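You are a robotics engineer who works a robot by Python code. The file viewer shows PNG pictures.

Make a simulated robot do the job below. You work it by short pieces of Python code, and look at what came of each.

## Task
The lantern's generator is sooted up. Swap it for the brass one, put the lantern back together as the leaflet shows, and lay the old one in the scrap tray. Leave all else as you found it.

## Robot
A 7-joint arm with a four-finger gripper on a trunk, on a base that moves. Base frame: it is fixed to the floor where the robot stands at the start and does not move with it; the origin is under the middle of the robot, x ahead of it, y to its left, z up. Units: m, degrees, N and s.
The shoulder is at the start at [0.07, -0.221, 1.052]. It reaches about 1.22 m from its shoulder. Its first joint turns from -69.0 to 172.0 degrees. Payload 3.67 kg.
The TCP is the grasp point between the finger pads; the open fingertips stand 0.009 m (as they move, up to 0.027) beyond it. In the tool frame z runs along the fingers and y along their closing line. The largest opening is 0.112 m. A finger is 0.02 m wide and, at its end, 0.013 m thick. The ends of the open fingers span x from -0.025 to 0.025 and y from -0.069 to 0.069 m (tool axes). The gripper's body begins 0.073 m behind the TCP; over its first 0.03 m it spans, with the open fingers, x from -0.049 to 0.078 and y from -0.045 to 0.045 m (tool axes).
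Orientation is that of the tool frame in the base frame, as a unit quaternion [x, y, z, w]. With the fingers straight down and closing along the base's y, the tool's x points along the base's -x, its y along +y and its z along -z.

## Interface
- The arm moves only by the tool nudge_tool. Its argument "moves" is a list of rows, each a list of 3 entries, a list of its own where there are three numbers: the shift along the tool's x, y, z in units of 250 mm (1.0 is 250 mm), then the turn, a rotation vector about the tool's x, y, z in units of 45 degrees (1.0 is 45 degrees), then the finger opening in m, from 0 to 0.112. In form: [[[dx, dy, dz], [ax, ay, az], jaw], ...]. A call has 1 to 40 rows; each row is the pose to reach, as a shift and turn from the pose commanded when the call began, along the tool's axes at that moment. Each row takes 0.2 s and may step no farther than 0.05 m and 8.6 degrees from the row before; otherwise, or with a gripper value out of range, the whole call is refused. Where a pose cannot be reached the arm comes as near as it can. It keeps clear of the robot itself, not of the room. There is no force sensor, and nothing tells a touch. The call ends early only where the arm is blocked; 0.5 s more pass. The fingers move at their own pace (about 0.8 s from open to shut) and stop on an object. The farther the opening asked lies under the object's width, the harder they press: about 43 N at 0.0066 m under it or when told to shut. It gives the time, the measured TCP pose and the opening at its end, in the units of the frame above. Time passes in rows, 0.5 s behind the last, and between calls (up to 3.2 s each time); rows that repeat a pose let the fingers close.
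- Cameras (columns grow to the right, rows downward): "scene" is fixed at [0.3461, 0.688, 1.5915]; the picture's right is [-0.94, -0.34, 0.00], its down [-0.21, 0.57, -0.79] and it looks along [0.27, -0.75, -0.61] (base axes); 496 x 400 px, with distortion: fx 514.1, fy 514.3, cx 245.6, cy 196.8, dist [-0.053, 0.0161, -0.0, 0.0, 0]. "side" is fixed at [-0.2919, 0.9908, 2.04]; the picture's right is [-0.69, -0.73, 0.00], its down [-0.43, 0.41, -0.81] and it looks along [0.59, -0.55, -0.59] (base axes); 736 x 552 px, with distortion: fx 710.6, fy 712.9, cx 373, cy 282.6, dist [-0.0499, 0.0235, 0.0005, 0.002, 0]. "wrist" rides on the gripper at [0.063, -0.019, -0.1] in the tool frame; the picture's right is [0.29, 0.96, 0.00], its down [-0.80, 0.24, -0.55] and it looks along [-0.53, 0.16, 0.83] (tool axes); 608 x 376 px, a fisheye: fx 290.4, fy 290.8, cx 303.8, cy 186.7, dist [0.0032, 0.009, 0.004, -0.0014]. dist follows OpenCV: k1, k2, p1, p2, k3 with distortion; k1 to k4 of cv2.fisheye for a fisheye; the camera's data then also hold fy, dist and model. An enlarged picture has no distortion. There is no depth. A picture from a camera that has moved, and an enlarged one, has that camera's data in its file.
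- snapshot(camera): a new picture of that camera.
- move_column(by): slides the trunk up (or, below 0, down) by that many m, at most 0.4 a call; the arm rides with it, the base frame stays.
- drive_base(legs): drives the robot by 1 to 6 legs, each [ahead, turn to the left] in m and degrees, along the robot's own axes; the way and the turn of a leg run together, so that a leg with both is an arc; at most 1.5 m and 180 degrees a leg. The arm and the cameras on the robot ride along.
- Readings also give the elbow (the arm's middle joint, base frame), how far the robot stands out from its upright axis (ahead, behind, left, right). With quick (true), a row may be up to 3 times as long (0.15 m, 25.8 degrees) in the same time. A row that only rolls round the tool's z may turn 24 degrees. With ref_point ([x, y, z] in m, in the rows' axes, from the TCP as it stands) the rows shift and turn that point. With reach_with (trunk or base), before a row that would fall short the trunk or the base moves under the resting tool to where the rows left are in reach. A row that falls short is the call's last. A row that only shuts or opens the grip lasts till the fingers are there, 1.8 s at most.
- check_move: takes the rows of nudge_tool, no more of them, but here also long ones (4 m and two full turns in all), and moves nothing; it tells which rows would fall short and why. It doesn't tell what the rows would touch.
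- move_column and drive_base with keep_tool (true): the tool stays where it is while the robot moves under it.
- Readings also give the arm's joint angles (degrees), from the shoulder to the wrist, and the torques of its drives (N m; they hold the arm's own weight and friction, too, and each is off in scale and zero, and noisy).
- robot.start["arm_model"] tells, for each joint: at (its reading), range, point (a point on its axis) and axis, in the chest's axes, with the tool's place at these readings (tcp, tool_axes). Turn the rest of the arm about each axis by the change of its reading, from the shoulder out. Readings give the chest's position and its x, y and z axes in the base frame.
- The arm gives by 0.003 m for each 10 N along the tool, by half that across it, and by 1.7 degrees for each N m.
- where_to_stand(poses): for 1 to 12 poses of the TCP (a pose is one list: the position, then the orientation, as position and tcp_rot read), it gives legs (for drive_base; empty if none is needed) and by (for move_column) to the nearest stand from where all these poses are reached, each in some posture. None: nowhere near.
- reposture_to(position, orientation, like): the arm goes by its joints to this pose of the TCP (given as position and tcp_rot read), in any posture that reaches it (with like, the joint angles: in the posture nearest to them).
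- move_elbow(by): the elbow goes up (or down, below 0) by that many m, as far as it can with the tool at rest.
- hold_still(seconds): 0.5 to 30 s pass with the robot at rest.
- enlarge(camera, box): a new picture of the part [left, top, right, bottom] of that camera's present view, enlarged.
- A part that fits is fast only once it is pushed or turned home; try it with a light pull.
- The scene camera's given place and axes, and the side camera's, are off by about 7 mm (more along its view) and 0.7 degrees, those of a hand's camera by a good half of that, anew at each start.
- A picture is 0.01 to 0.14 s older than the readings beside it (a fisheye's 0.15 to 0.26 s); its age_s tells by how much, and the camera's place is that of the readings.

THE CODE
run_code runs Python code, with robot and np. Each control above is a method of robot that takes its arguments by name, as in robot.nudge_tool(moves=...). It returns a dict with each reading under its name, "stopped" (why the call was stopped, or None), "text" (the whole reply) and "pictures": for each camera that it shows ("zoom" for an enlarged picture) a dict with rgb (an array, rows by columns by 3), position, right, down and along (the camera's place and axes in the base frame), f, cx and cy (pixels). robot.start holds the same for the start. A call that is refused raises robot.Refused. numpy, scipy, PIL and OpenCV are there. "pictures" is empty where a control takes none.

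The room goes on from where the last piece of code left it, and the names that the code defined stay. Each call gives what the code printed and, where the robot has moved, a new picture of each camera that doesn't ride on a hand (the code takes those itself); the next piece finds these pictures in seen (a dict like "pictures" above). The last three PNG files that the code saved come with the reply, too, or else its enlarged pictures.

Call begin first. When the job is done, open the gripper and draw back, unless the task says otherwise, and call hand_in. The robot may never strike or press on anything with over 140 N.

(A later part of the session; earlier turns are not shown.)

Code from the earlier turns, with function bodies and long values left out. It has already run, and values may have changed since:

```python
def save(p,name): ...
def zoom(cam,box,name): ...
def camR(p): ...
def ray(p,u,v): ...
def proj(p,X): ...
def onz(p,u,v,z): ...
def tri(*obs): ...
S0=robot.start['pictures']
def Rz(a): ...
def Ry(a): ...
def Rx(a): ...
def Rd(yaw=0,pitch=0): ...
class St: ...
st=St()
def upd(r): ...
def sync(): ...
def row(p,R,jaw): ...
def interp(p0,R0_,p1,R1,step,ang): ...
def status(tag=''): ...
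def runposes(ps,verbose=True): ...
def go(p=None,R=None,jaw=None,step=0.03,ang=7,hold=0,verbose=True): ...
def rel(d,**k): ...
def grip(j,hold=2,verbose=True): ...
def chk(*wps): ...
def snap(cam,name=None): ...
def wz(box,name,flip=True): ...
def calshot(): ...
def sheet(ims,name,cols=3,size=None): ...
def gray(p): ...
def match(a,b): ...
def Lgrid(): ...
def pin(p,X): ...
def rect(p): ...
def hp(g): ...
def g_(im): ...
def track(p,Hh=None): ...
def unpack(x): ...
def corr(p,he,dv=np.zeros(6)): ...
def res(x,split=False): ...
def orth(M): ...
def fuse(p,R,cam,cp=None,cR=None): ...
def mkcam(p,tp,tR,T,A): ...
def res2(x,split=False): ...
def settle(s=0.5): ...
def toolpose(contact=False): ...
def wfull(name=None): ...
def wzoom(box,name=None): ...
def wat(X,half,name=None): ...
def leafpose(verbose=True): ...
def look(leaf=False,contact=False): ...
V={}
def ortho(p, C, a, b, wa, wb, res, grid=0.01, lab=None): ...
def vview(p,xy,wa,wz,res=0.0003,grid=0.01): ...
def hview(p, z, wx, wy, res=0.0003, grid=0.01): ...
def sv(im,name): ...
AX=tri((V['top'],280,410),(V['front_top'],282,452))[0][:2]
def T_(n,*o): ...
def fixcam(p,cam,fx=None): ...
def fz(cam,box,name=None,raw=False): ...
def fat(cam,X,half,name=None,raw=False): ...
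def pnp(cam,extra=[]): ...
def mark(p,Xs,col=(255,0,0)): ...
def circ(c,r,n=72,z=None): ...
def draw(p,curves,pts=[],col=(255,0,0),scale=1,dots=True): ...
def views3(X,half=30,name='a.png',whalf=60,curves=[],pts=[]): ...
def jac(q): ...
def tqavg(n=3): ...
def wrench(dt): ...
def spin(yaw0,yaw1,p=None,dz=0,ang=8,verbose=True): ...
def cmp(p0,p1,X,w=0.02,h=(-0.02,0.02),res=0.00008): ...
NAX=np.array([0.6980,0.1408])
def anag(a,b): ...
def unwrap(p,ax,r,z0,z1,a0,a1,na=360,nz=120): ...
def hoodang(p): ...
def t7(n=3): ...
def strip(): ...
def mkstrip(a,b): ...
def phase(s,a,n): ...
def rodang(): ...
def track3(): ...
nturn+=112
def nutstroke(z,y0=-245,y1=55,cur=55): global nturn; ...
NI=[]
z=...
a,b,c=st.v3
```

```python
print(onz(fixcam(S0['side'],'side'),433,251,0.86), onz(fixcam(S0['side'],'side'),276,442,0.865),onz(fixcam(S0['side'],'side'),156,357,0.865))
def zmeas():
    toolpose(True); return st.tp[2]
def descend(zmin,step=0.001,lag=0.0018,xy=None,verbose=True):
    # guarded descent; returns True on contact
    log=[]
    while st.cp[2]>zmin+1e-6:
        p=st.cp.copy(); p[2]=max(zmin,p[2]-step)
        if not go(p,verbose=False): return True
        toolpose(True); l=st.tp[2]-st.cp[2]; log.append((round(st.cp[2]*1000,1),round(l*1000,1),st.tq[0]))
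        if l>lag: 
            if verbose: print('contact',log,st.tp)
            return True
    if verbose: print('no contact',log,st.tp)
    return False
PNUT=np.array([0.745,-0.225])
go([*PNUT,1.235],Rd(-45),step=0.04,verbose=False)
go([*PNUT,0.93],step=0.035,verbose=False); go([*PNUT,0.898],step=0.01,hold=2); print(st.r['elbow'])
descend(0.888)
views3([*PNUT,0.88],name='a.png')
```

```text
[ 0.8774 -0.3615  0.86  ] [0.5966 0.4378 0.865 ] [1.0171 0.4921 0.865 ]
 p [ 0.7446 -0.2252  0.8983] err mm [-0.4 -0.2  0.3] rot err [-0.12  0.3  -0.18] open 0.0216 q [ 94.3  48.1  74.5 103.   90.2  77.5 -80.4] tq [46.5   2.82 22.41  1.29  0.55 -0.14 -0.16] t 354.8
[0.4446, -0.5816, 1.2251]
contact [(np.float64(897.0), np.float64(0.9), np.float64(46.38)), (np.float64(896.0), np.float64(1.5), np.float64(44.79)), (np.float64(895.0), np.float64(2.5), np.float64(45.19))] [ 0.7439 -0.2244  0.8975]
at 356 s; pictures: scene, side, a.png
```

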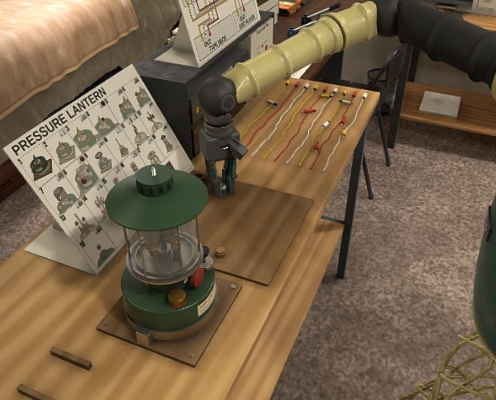

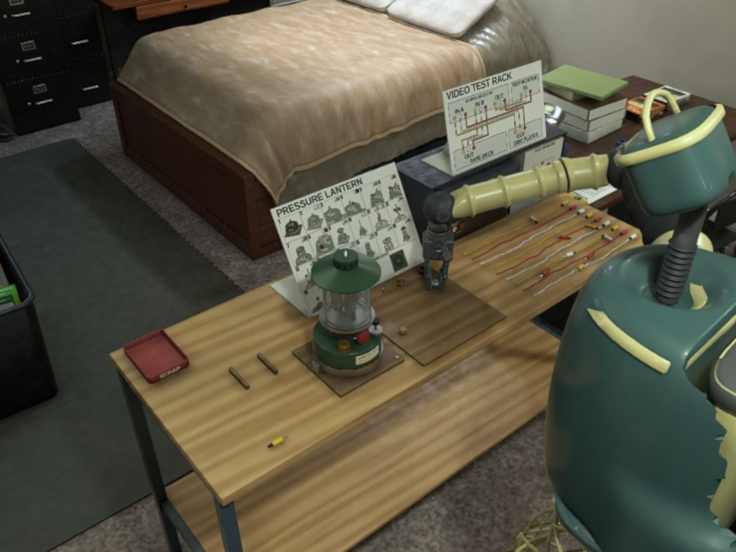

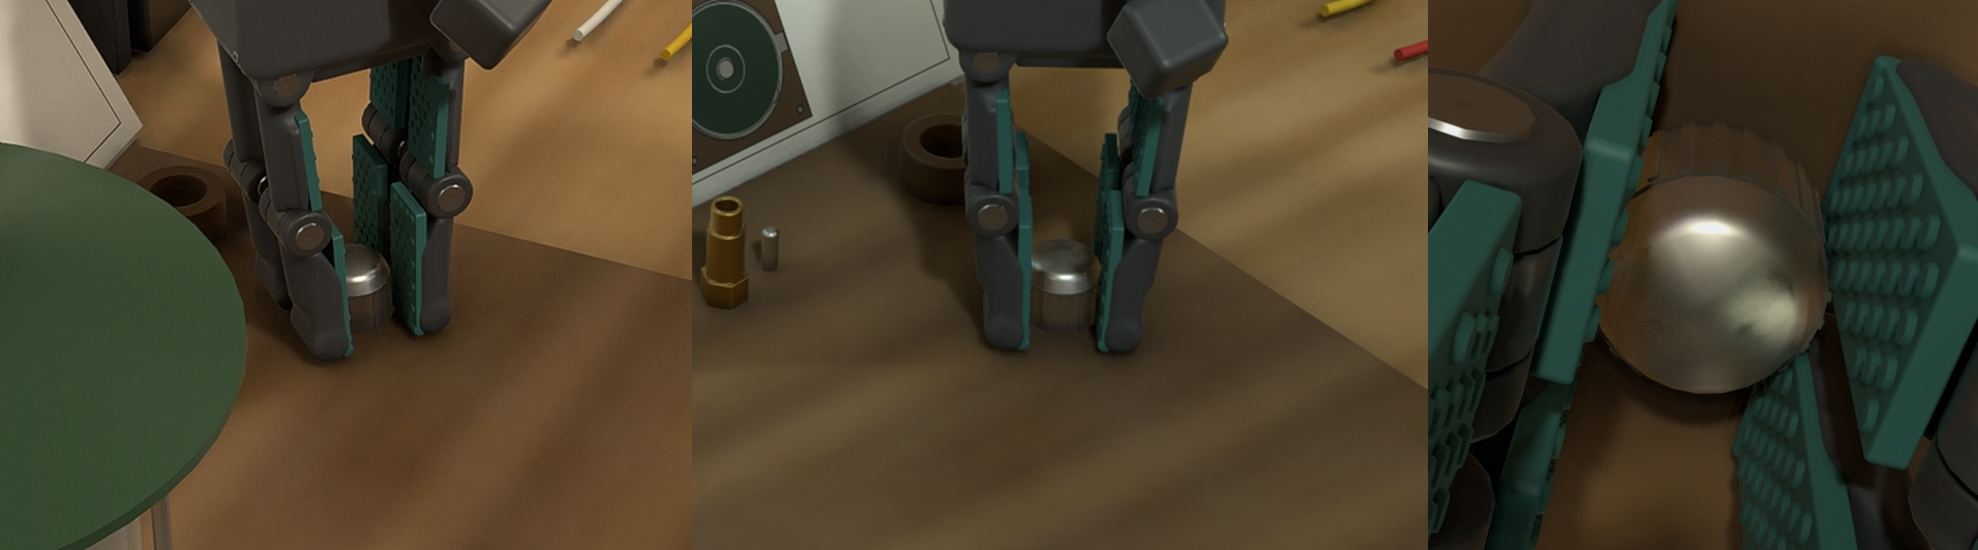

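```python
def descend(zmin,step=0.001,fmax=5.0,verbose=True,n=2):
    # guarded descent by drive torques; returns True on contact
    log=[]; t0=None; hit=False
    tref=tqavg(n)
    while st.cp[2]>zmin+1e-6:
        p=st.cp.copy(); p[2]=max(zmin,p[2]-step)
        if not go(p,verbose=False): hit=True; break
        T=[st.tq]
        for i in range(n-1): settle(); T.append(st.tq)
        W=wrench(np.mean(T,0)-tref)
        log.append('%.1f:z%.1f F%.1f'%(st.cp[2]*1000,st.p[2]*1000,-W[2]))
        if -W[2]>fmax: hit=True; break
    toolpose(True)
    if verbose: print('contact' if hit else 'no contact',' | '.join(log),st.tp)
    return hit
descend(0.889)
```

```text
contact 894.0:z897.3 F2.1 | 893.0:z897.3 F5.6 [ 0.7447 -0.2244  0.8969]
at 359 s; pictures: scene, side
```

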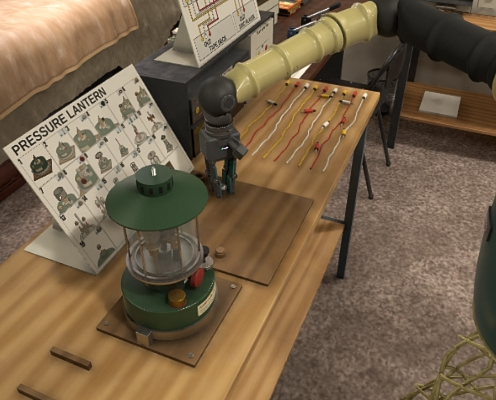

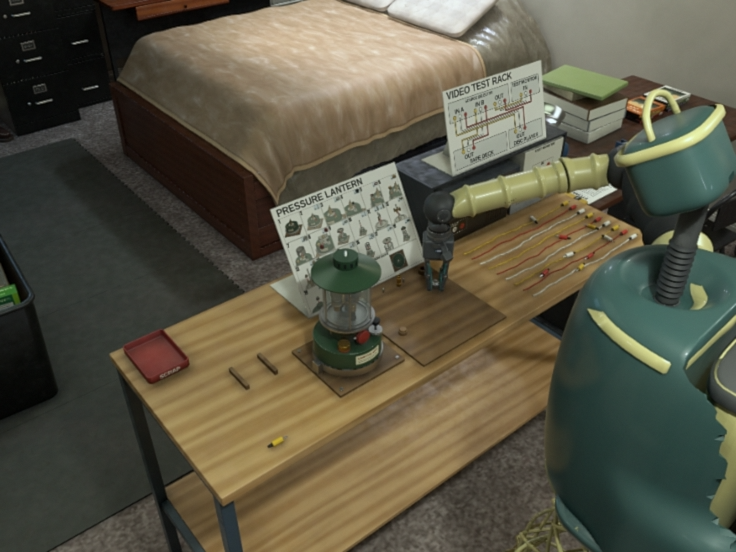

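```python
go([*PNUT,0.8968],step=0.002,verbose=False); grip(0.046,hold=3,verbose=False)
go([*PNUT,0.97],step=0.02,verbose=False); look(); V['nutpark']=wat([*PNUT,0.88],40,'a.png')
go([0.74,-0.16,0.97],Rd(0,25),jaw=0.08,step=0.03); look(True)
V['gen1']=wat([0.819,-0.155,0.885],30,'b.png')
sd_=fat('side',[0.819,-0.155,0.885],25); 
sheet([vview(p,[0.819,-0.1547],(-0.03,0.03),(0.855,0.915),0.0001,0.005) for p in (V['gen1'],sd_)],'c.png',2)
```

```text
p [ 0.7394 -0.1593  0.9711] err mm [-0.6  0.7  1.1] rot err [ 0.02  0.04 -0.11] open 0.0797 q [ 100.7   47.9   73.   117.8   67.5   70.9 -104.7] tq [43.15  1.04 21.38  0.39 -0.04 -0.47 -0.14] t 364.0
leaf 26 corr [ 0.4635  0.4751 -0.3227] [ 0.0004 -0.0268  0.0551] rms 0.10350911356863364
at 365 s; pictures: scene, side, a.png, b.png, c.png
```

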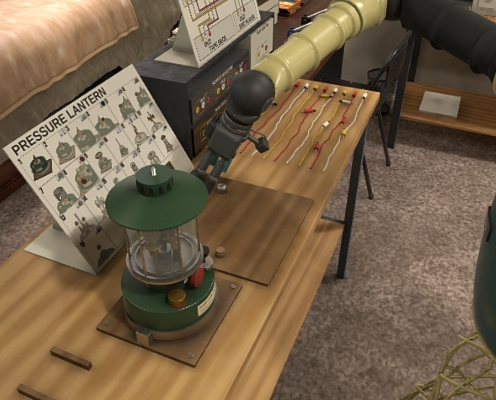

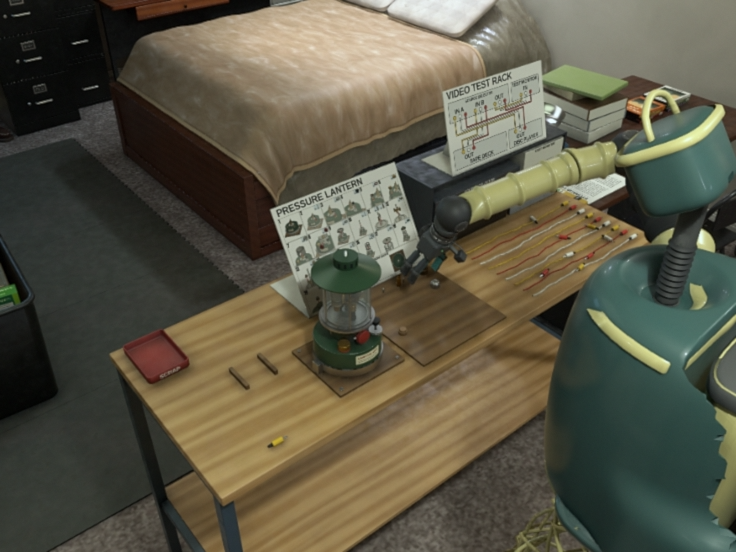

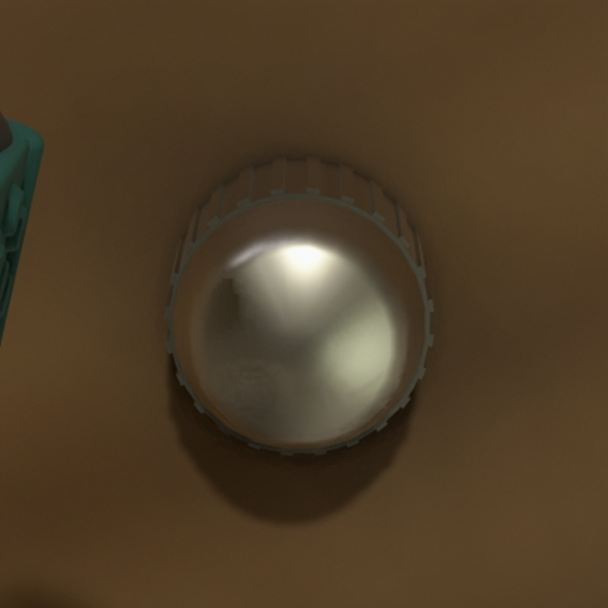

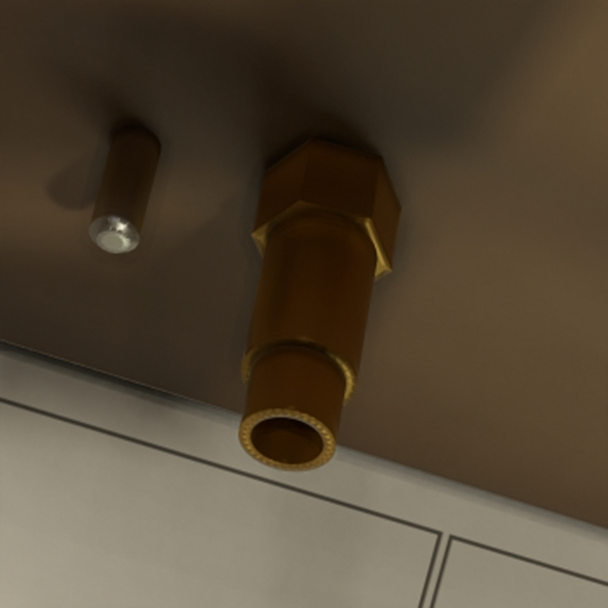

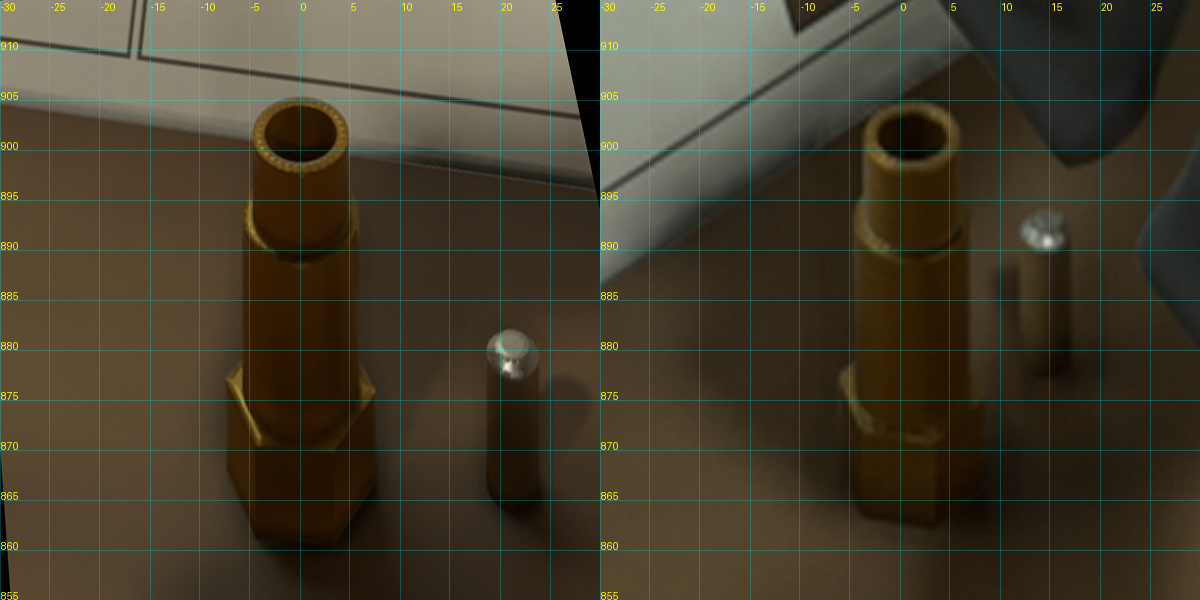

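```python
go([0.72,-0.14,1.10],Rd(-10,10),step=0.035,verbose=False)
go([0.70,-0.10,1.25],Rd(-30,0),step=0.035,verbose=False)
go([*NAX,1.25],Rd(-45),jaw=0.078,step=0.035,verbose=False)
go([*NAX,1.171],step=0.015,hold=3)
look(); print(st.tp); V['hood_on']=wat([*AX,1.165],60)
grip(0.045,hold=3); toolpose(True); print(st.tp); V['hood_grip']=wat([*AX,1.165],60)
def ascend(zmax,step=0.001,fmax=15.0,verbose=True,n=2,tref=None):
    log=[]; hit=False
    if tref is None: tref=tqavg(n)
    while st.cp[2]<zmax-1e-6:
        p=st.cp.copy(); p[2]=min(zmax,p[2]+step)
        if not go(p,verbose=False): hit=True; break
        T=[st.tq]
        for i in range(n-1): settle(); T.append(st.tq)
        W=wrench(np.mean(T,0)-tref)
        log.append('%.1f:z%.1f F%.1f'%(st.cp[2]*1000,st.p[2]*1000,W[2]))
        if W[2]>fmax: hit=True; break
    toolpose(True)
    if verbose: print('held' if hit else 'free',' | '.join(log),st.tp)
    return hit
ascend(1.181,step=0.002,fmax=18)
views3([*AX,1.14],half=55,name='a.png')
```

```text
p [0.6972 0.1403 1.1711] err mm [-0.8 -0.5  0.1] rot err [0.19 0.17 0.08] open 0.0781 q [112.9  14.4  81.9  92.  112.3  87.3 -59.6] tq [50.41  6.31 21.58 -4.27  0.6  -0.24 -0.17] t 370.9
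[0.6979 0.1401 1.1711]
 p [0.6975 0.1411 1.1724] err mm [-0.5  0.3  1.4] rot err [0.3  0.12 0.08] open 0.0518 q [112.9  14.4  82.   91.9 112.3  87.2 -59.6] tq [47.88  6.79 19.31 -4.04  0.49  0.03 -0.11] t 372.8
[0.6972 0.1414 1.1723]
free 1173.0:z1172.6 F4.7 | 1175.0:z1175.0 F3.3 | 1177.0:z1176.6 F4.4 | 1179.0:z1179.5 F4.0 | 1181.0:z1181.7 F4.1 [0.6969 0.1408 1.1818]
at 379 s; pictures: scene, side, a.png
```

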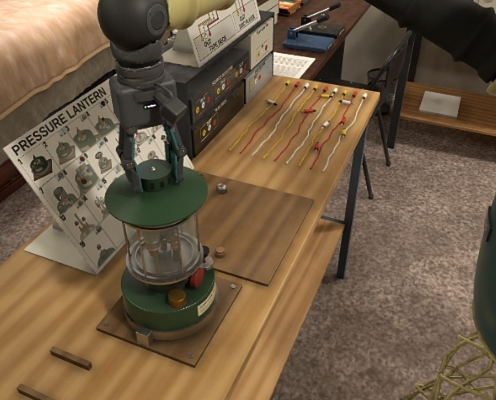

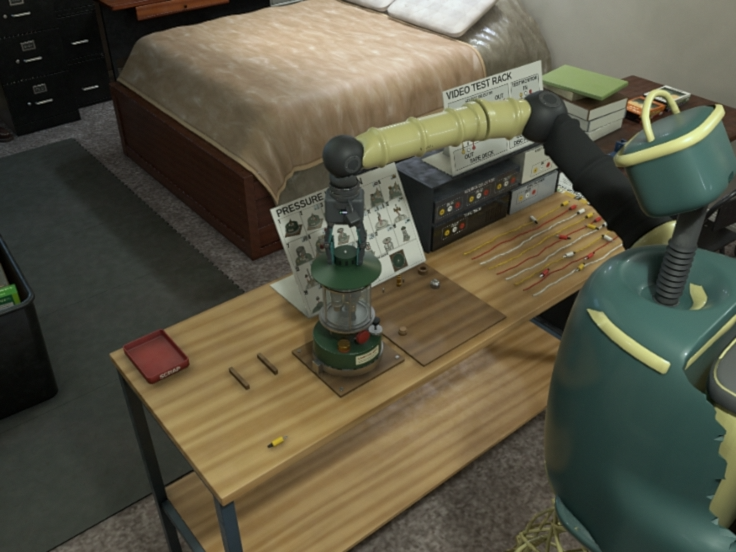

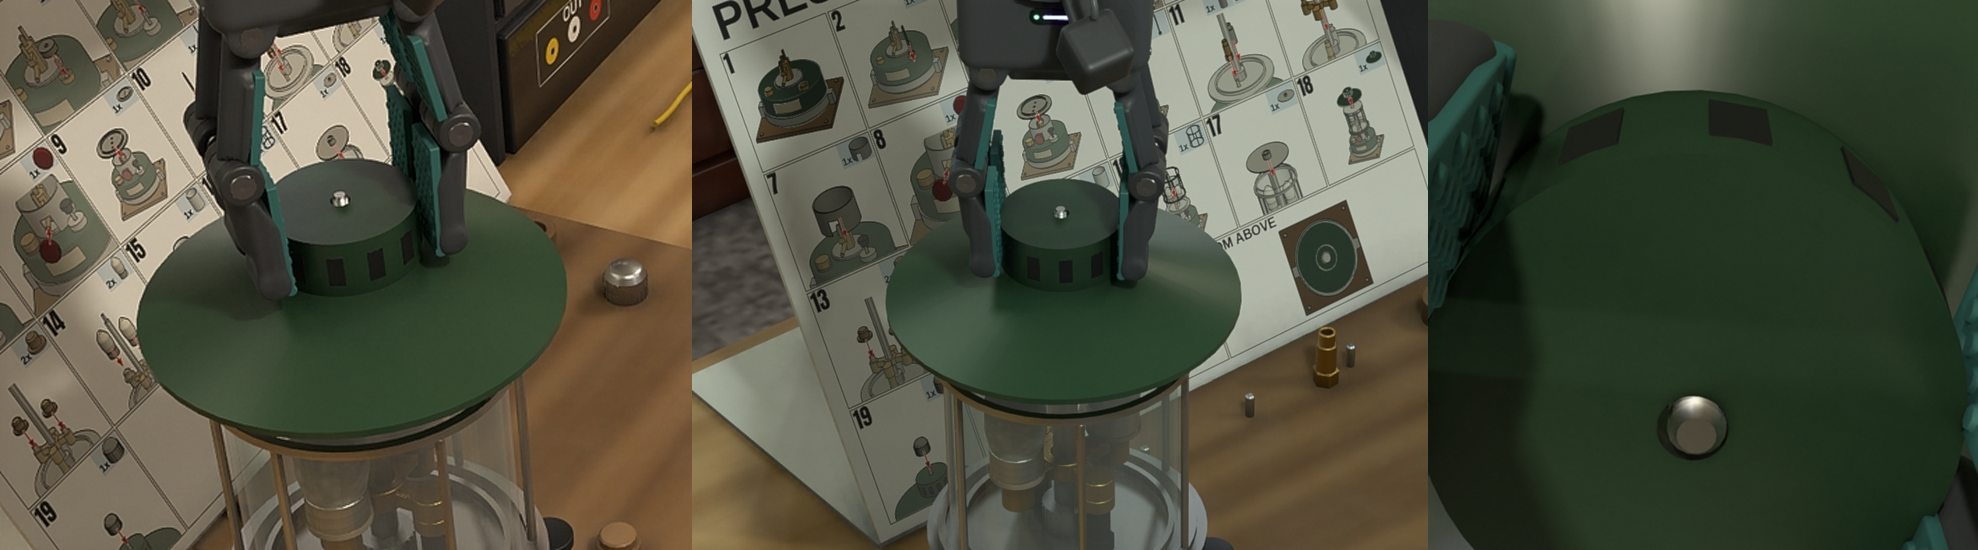

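```python
go([*NAX,1.21],step=0.004)
go([*NAX,1.27],step=0.01,hold=1)
look(); V['hood_hold']=wat(st.tp+[0,0,-0.008],60)
go([0.70,0.30,1.27],step=0.025); look()
a=fat('scene',[*AX,1.12],70,'a.png'); b=fat('side',[*AX,1.12],55,'b.png')
chk(([0.81,0.345,1.1],Rd(-45)),([0.81,0.345,0.93],Rd(-45)))
```

```text
p [0.6969 0.1406 1.2103] err mm [-1.1 -0.2  0.3] rot err [0.34 0.23 0.08] open 0.0518 q [115.   14.2  83.4  90.2 114.3  89.6 -60.5] tq [50.66  6.96 20.68 -4.64  0.53 -0.26 -0.17] t 381.0
 p [0.6981 0.1403 1.2709] err mm [ 0.1 -0.5  0.9] rot err [0.34 0.23 0.08] open 0.0518 q [117.9  13.4  85.3  86.4 117.2  93.6 -62.3] tq [49.78  7.04 20.36 -5.7   0.63 -0.23 -0.19] t 382.5
 p [0.6993 0.3003 1.271 ] err mm [-0.7  0.3  1. ] rot err [-0.15 -0.06  0.08] open 0.0518 q [117.4  -4.2  85.7  68.9 117.7  94.3 -62. ] tq [50.2  13.82 19.14 -5.62  0.51 -0.24 -0.14] t 384.9
every row is in reach
at 385 s; pictures: scene, side, a.png, b.png
```

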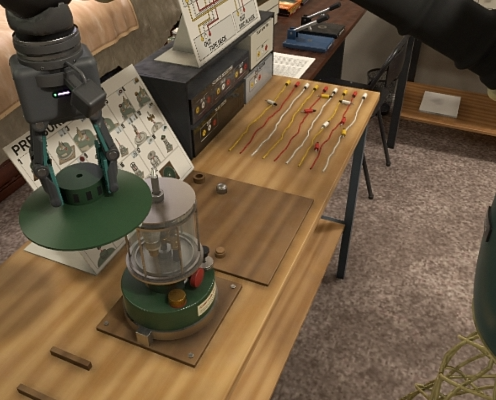

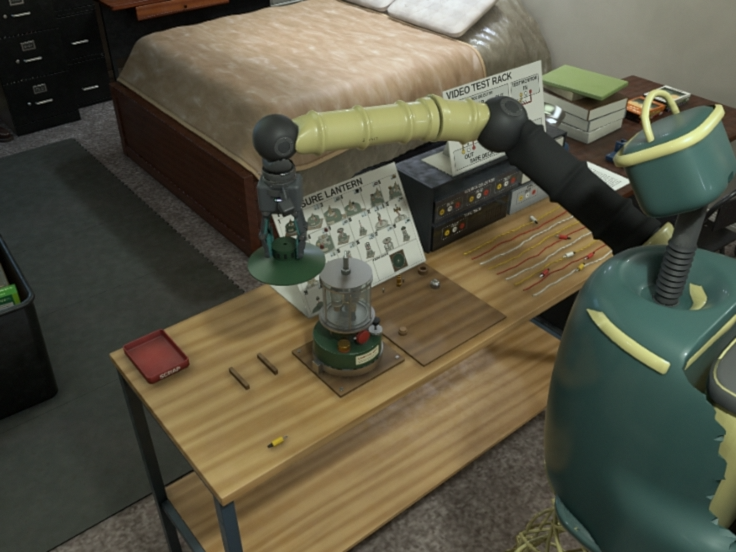

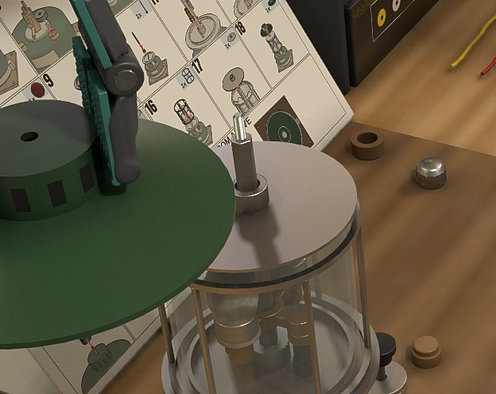

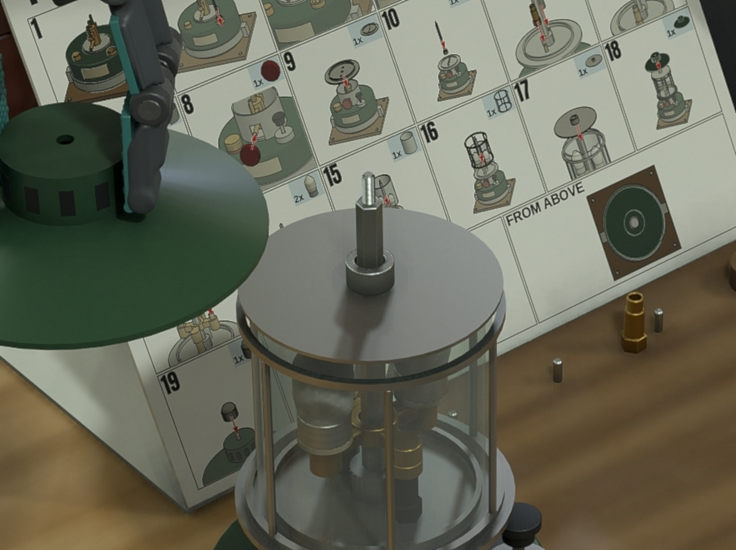

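```python
def clear():
    e=np.array(st.r['elbow']); w=st.p-0.2215*st.R[:,2]
    t=np.linspace(0,1,50)[:,None]; L=e+(w-e)*t
    dr=np.maximum(np.linalg.norm(L[:,:2]-AX,axis=1)-0.062,0); dz=np.maximum(L[:,2]-1.176,0)
    d=np.hypot(dr,dz).min(); print('elbow',e,'forearm axis to lantern',round(d,3)); return d
PHOOD=np.array([0.68,0.365])
go([*PHOOD,1.15],step=0.03); clear()
go([*PHOOD,1.03],step=0.03); 
if clear()>0.1:
    go([*PHOOD,0.96],step=0.02); 
    if clear()>0.1:
        go([*PHOOD,0.925],step=0.01); clear(); descend(0.908)
views3([*PHOOD,0.89],half=55,name='a.png')
```

```text
p [0.6778 0.3648 1.1511] err mm [-2.2 -0.2  1.1] rot err [-0.   -0.    0.08] open 0.0518 q [111.3 -10.   82.   69.9 113.8  86.8 -57.4] tq [50.22 12.35 19.41 -5.13  0.55 -0.42 -0.16] t 386.9
elbow [ 0.5438 -0.0966  1.3858] forearm axis to lantern 0.203
 p [0.6783 0.365  1.0305] err mm [-1.7  0.   0.5] rot err [-0.11  0.04  0.08] open 0.0518 q [104.7 -10.1  76.9  73.2 108.7  79.7 -55.2] tq [50.76 10.39 20.79 -3.36  0.53 -0.26 -0.15] t 388.2
elbow [ 0.5609 -0.0965  1.328 ] forearm axis to lantern 0.106
 p [0.6785 0.3651 0.9595] err mm [-1.5  0.1 -0.5] rot err [-0.11  0.04  0.08] open 0.0518 q [100.7 -10.7  73.7  73.4 105.7  76.  -54.4] tq [52.38  8.91 20.49 -3.14  0.47 -0.24 -0.15] t 389.5
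elbow [ 0.5672 -0.0886  1.2887] forearm axis to lantern 0.049
at 389 s; pictures: scene, side, a.png
```

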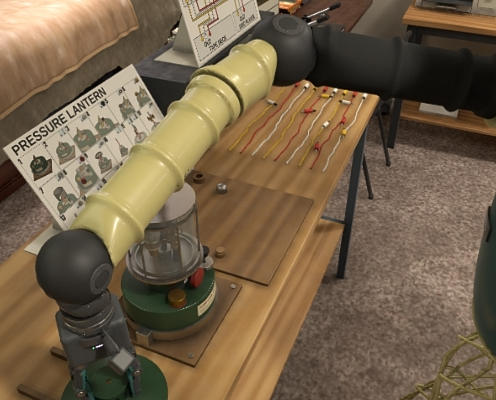

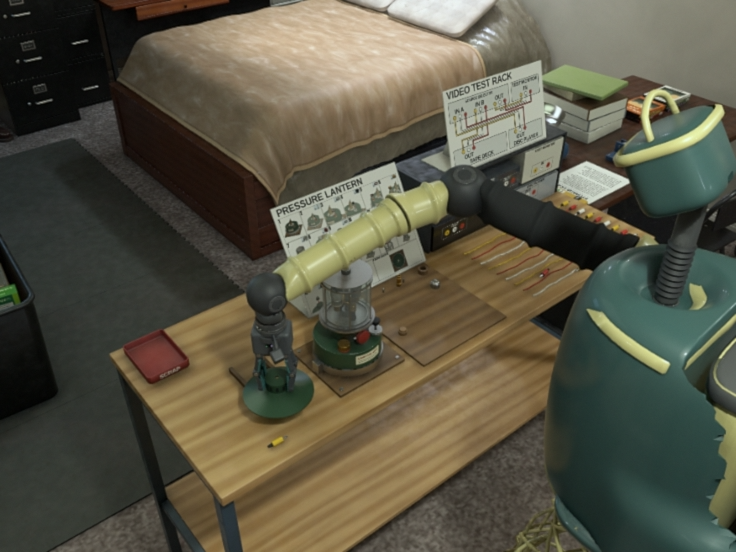

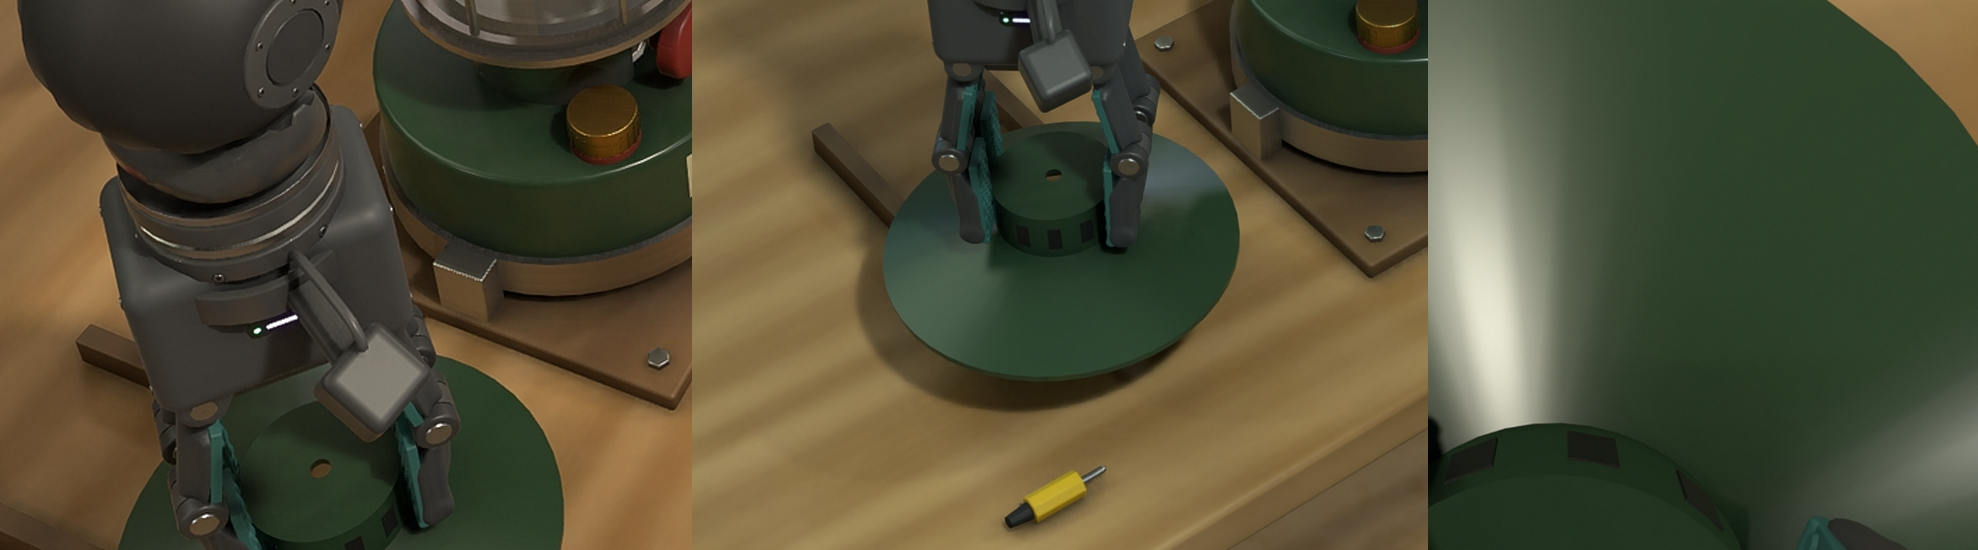

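```python
def clear():
    e=np.array(st.r['elbow']); w=st.p-0.2215*st.R[:,2]
    t=np.linspace(0,1,80)[:,None]; L=e+(w-e)*t; r=np.linalg.norm(L[:,:2]-AX,axis=1)
    d=min(np.hypot(np.maximum(r-0.062,0),np.maximum(L[:,2]-1.118,0)).min(),np.hypot(np.maximum(r-0.006,0),np.maximum(L[:,2]-1.176,0)).min())
    print('elbow',e,'forearm axis to lantern',round(d,3)); return d
go([*PHOOD,1.0],step=0.02); clear()
r=robot.move_elbow(by=0.1); upd(r); print(r['text']); status(); clear()
```

```text
p [0.6785 0.3653 0.9995] err mm [-1.5  0.3 -0.5] rot err [-0.11  0.04  0.08] open 0.0518 q [102.9 -10.3  75.7  73.5 107.3  78.2 -54.7] tq [51.33  8.99 20.48 -3.85  0.63 -0.19 -0.21] t 390.3
elbow [ 0.5632 -0.0912  1.3137] forearm axis to lantern 0.109
clock: 391.7
position: [0.6787, 0.3651, 1.0005]
tcp_rot: [0.382, 0.924, -0.001, 0.0]
opening: 0.0518
joint angles: [116.7, -16.1, 57.8, 73.5, 130.1, 64.3, -62.7]
joint torques: [48.58, 15.87, 16.13, -8.72, 0.53, -0.08, -0.22]
elbow: [0.5203, -0.0482, 1.4117]
trunk travel left (down, up): [-0.655, 0.185]
robot x, y, heading: [-0.0027, 0.003, 0.1]
stands out: [0.736, 0.28, 0.426, 0.305]
chest position: [-0.0003, -0.0003, 1.206]
chest axes: [[1.0, -0.0001, -0.0005], [0.0001, 1.0, 0.0002], [0.0005, -0.0002, 1.0]]
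 p [0.6787 0.3651 1.0005] err mm [-1.3  0.1  0.5] rot err [-0.11  0.04  0.08] open 0.0518 q [116.7 -16.1  57.8  73.5 130.1  64.3 -62.7] tq [48.58 15.87 16.13 -8.72  0.53 -0.08 -0.22] t 391.7
elbow [ 0.5203 -0.0482  1.4117] forearm axis to lantern 0.152
at 392 s; pictures: scene, side
```

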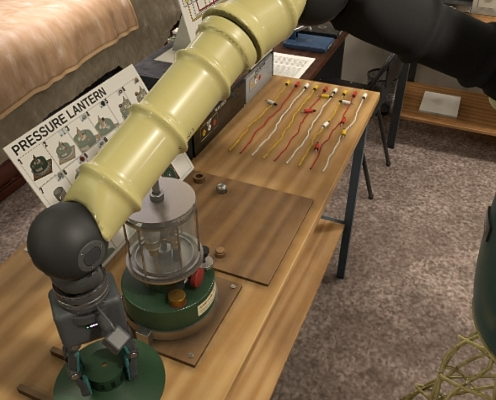

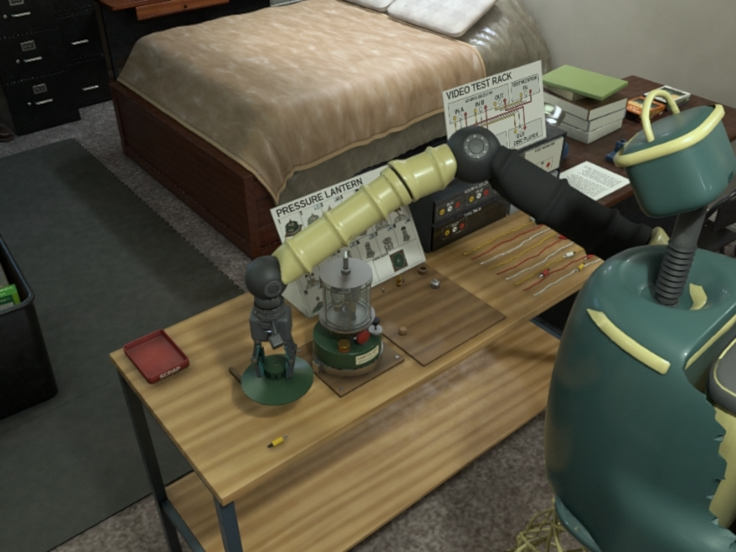

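```python
go([*PHOOD,0.96],step=0.02); 
if clear()>0.09:
    go([*PHOOD,0.925],step=0.01); 
    if clear()>0.08: descend(0.908); clear()
views3([*PHOOD,0.89],half=55,name='a.png')
```

```text
p [0.6784 0.3655 0.9603] err mm [-1.6  0.5  0.3] rot err [-0.11  0.04  0.08] open 0.0518 q [112.3 -15.9  58.3  73.2 125.2  63.6 -60.7] tq [49.8  14.   16.88 -7.28  0.55 -0.26 -0.15] t 392.5
elbow [ 0.5334 -0.0485  1.3786] forearm axis to lantern 0.124
 p [0.678  0.3648 0.9261] err mm [-2.  -0.2  1.1] rot err [-0.11  0.04  0.08] open 0.0518 q [110.  -16.5  56.9  73.  123.6  61.9 -60. ] tq [50.95 13.69 16.95 -7.25  0.52 -0.33 -0.15] t 393.6
elbow [ 0.5366 -0.0426  1.3586] forearm axis to lantern 0.107
contact 924.0:z924.6 F0.1 | 923.0:z924.8 F-0.4 | 922.0:z922.4 F-0.5 | 921.0:z921.8 F0.6 | 920.0:z920.1 F0.2 | 919.0:z920.1 F0.4 | 918.0:z918.3 F-0.2 | 917.0:z917.6 F0.6 | 916.0:z916.5 F-0.3 | 915.0:z915.8 F1.9 | 914.0:z915.4 F3.1 | 913.0:z914.2 F5.7 [0.6794 0.3656 0.9148]
elbow [ 0.5424 -0.0446  1.3507] forearm axis to lantern 0.098
at 406 s; pictures: scene, side, a.png
```

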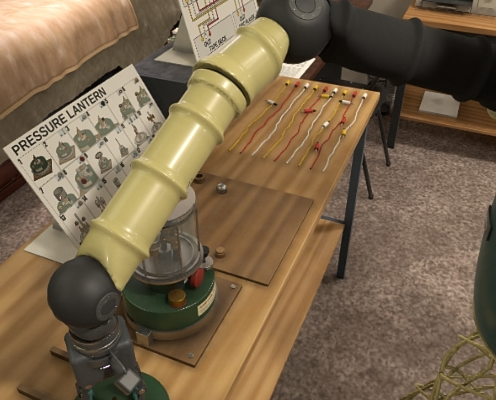

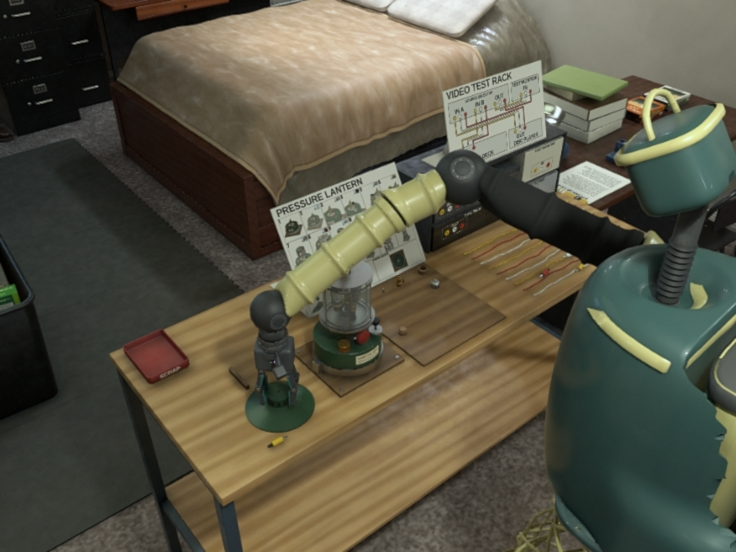

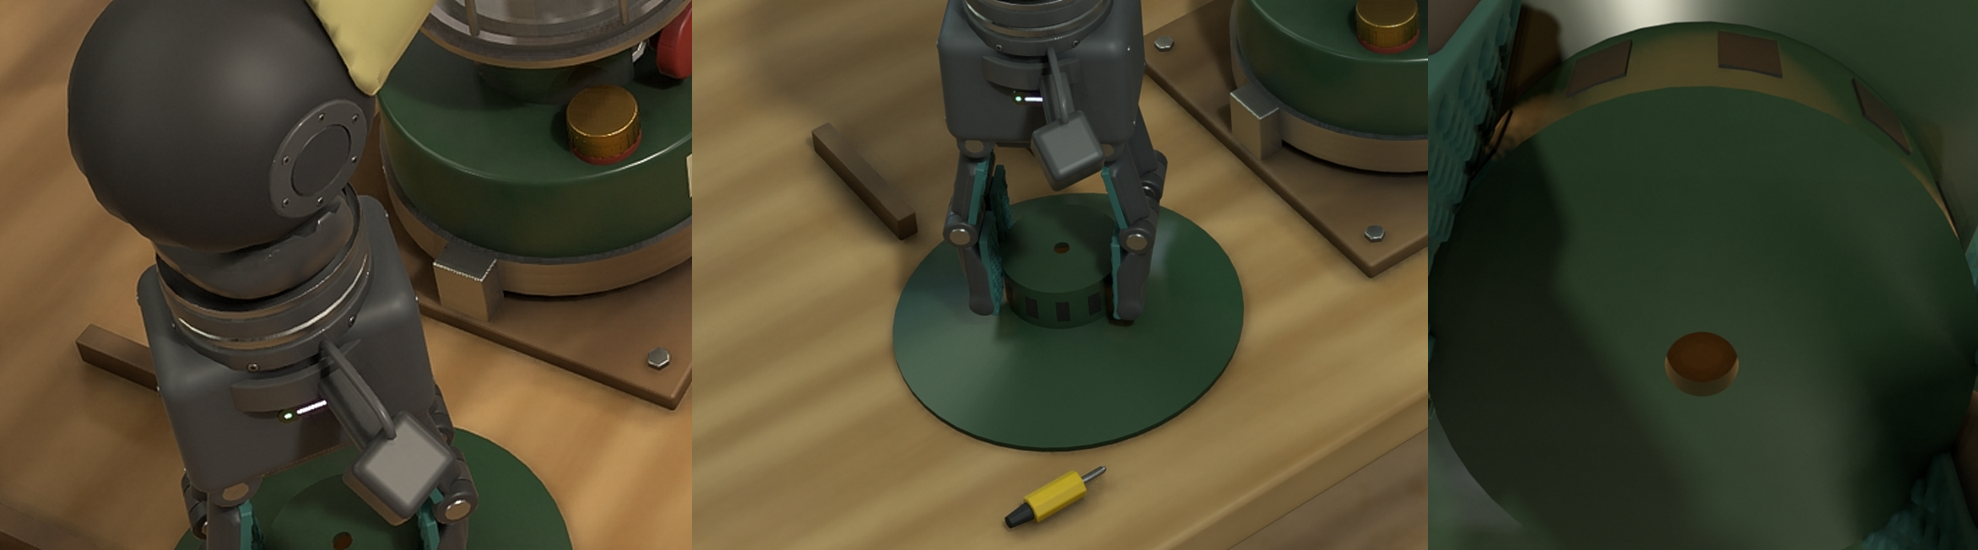

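```python
go([*PHOOD,0.9148],step=0.002,verbose=False); grip(0.078,hold=3,verbose=False)
go([*PHOOD,0.96],step=0.015,verbose=False); go([*PHOOD,1.25],step=0.04,verbose=False); clear()
go([0.52,0.14,1.25],Rd(0,30),jaw=0.112,step=0.04,verbose=False)
go([0.50,0.12,1.09],Rd(0,45),step=0.03,hold=1)
look(True); V['f3']=wat([*AX,1.10],75,'c.png'); V['f3b']=wat([*AX,1.03],85)
sv(vview(V['f3'],AX,(-0.075,0.075),(1.07,1.185),0.00012,0.005),'a.png')
print(V['f3']['position'])
```

```text
elbow [ 0.4792 -0.0725  1.4962] forearm axis to lantern 0.324
 p [0.5008 0.1181 1.0912] err mm [ 0.8 -1.9  1.2] rot err [0.32 0.08 0.13] open 0.1121 q [143.2   0.1  60.3 136.7  73.3  63.7 -41.5] tq [31.19 13.85 11.62 -5.68 -0.02  0.65 -0.23] t 415.2
leaf 106 corr [0.6469 0.1585 0.4849] [ 0.0019  0.047  -0.0051] rms 0.06906450087905276
[0.3869 0.1044 1.1233]
at 416 s; pictures: scene, side, c.png, a.png
```

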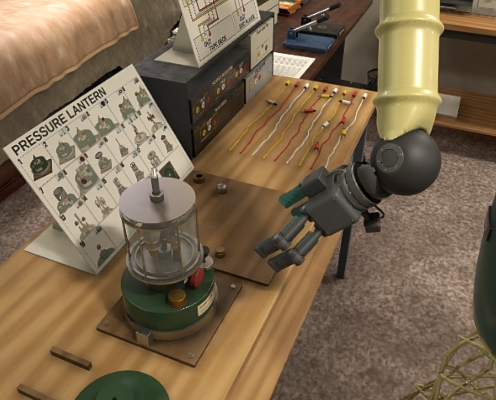

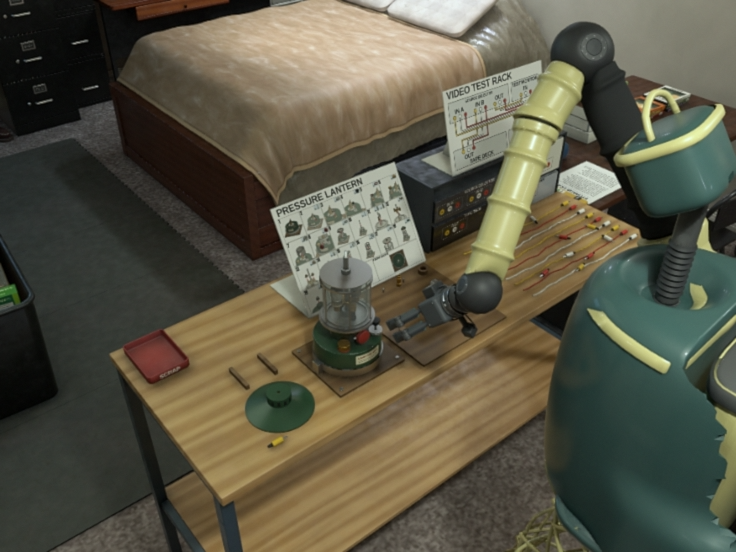

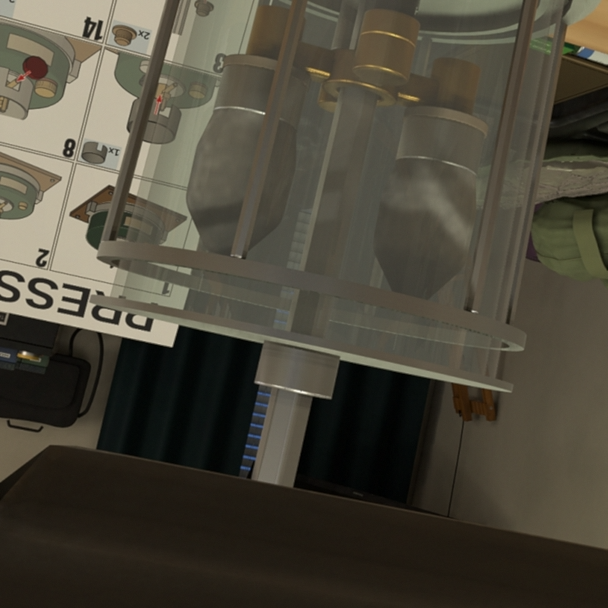

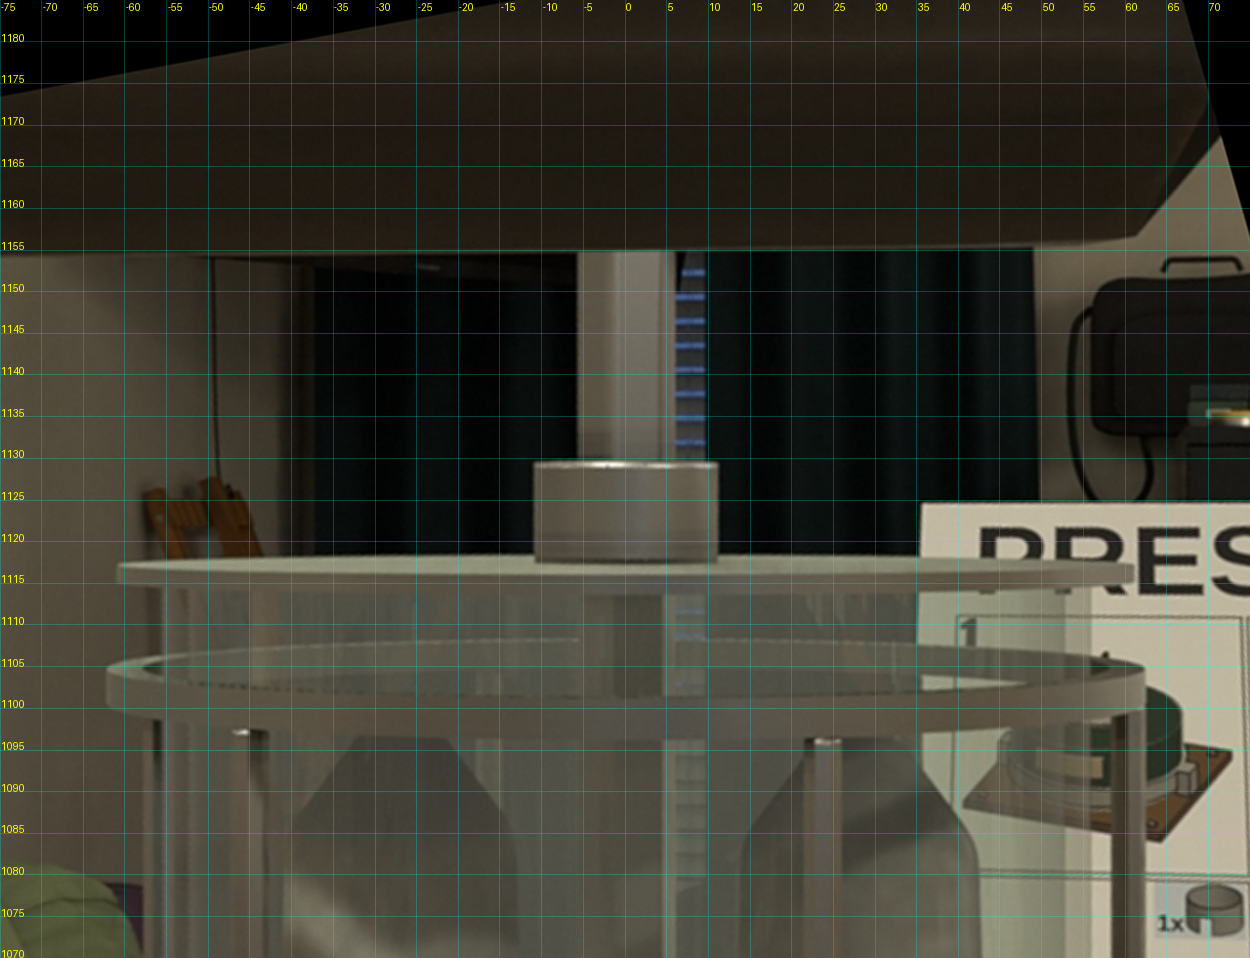

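```python
go([0.52,0.14,1.25],Rd(0,30),jaw=0.044,step=0.04,verbose=False)
go([*NAX,1.24],Rd(-55),step=0.04,verbose=False)
go([*NAX,1.19],step=0.015,hold=2); look(True); V['shield_top']=wat([*AX,1.13],60)
go([*NAX,1.147],step=0.008,hold=2); look(); print(st.tp)
views3([*AX,1.135],name='a.png')
grip(0.012,hold=3); toolpose(True); print(st.tp); V['shield_grip']=wat([*AX,1.13],50)
ascend(1.157,step=0.002,fmax=15)
views3([*AX,1.135],half=45,name='b.png')
```

```text
p [0.6966 0.1406 1.1908] err mm [-1.4 -0.2  0.8] rot err [0.11 0.2  0.13] open 0.0436 q [130.2   9.1  61.4  91.  131.5  73.2 -60. ] tq [46.72  9.93 17.19 -8.52  0.63 -0.24 -0.08] t 420.9
leaf 45 corr [ 0.746  -0.1043 -0.3196] [ 0.0391 -0.0216  0.0408] rms 0.047976665664634655
 p [0.697  0.1412 1.1468] err mm [-1.   0.4 -0.2] rot err [0.11 0.2  0.13] open 0.0436 q [128.    8.7  60.1  92.8 129.3  70.1 -58.6] tq [46.55  8.87 16.82 -9.52  0.58 -0.24 -0.13] t 423.0
[0.6975 0.1409 1.1469]
 p [0.6983 0.1416 1.1464] err mm [ 0.3  0.8 -0.6] rot err [0.06 0.36 0.13] open 0.0179 q [127.9   8.8  60.1  92.8 129.3  70.1 -58.6] tq [46.98  8.25 17.53 -7.36  0.81 -0.36 -0.11] t 424.9
[0.6982 0.1414 1.1465]
free 1149.0:z1149.9 F1.3 | 1151.0:z1150.4 F0.7 | 1153.0:z1152.9 F1.5 | 1155.0:z1156.3 F2.0 | 1157.0:z1157.5 F1.7 [0.6981 0.141  1.1566]
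at 431 s; pictures: scene, side, a.png, b.png
```

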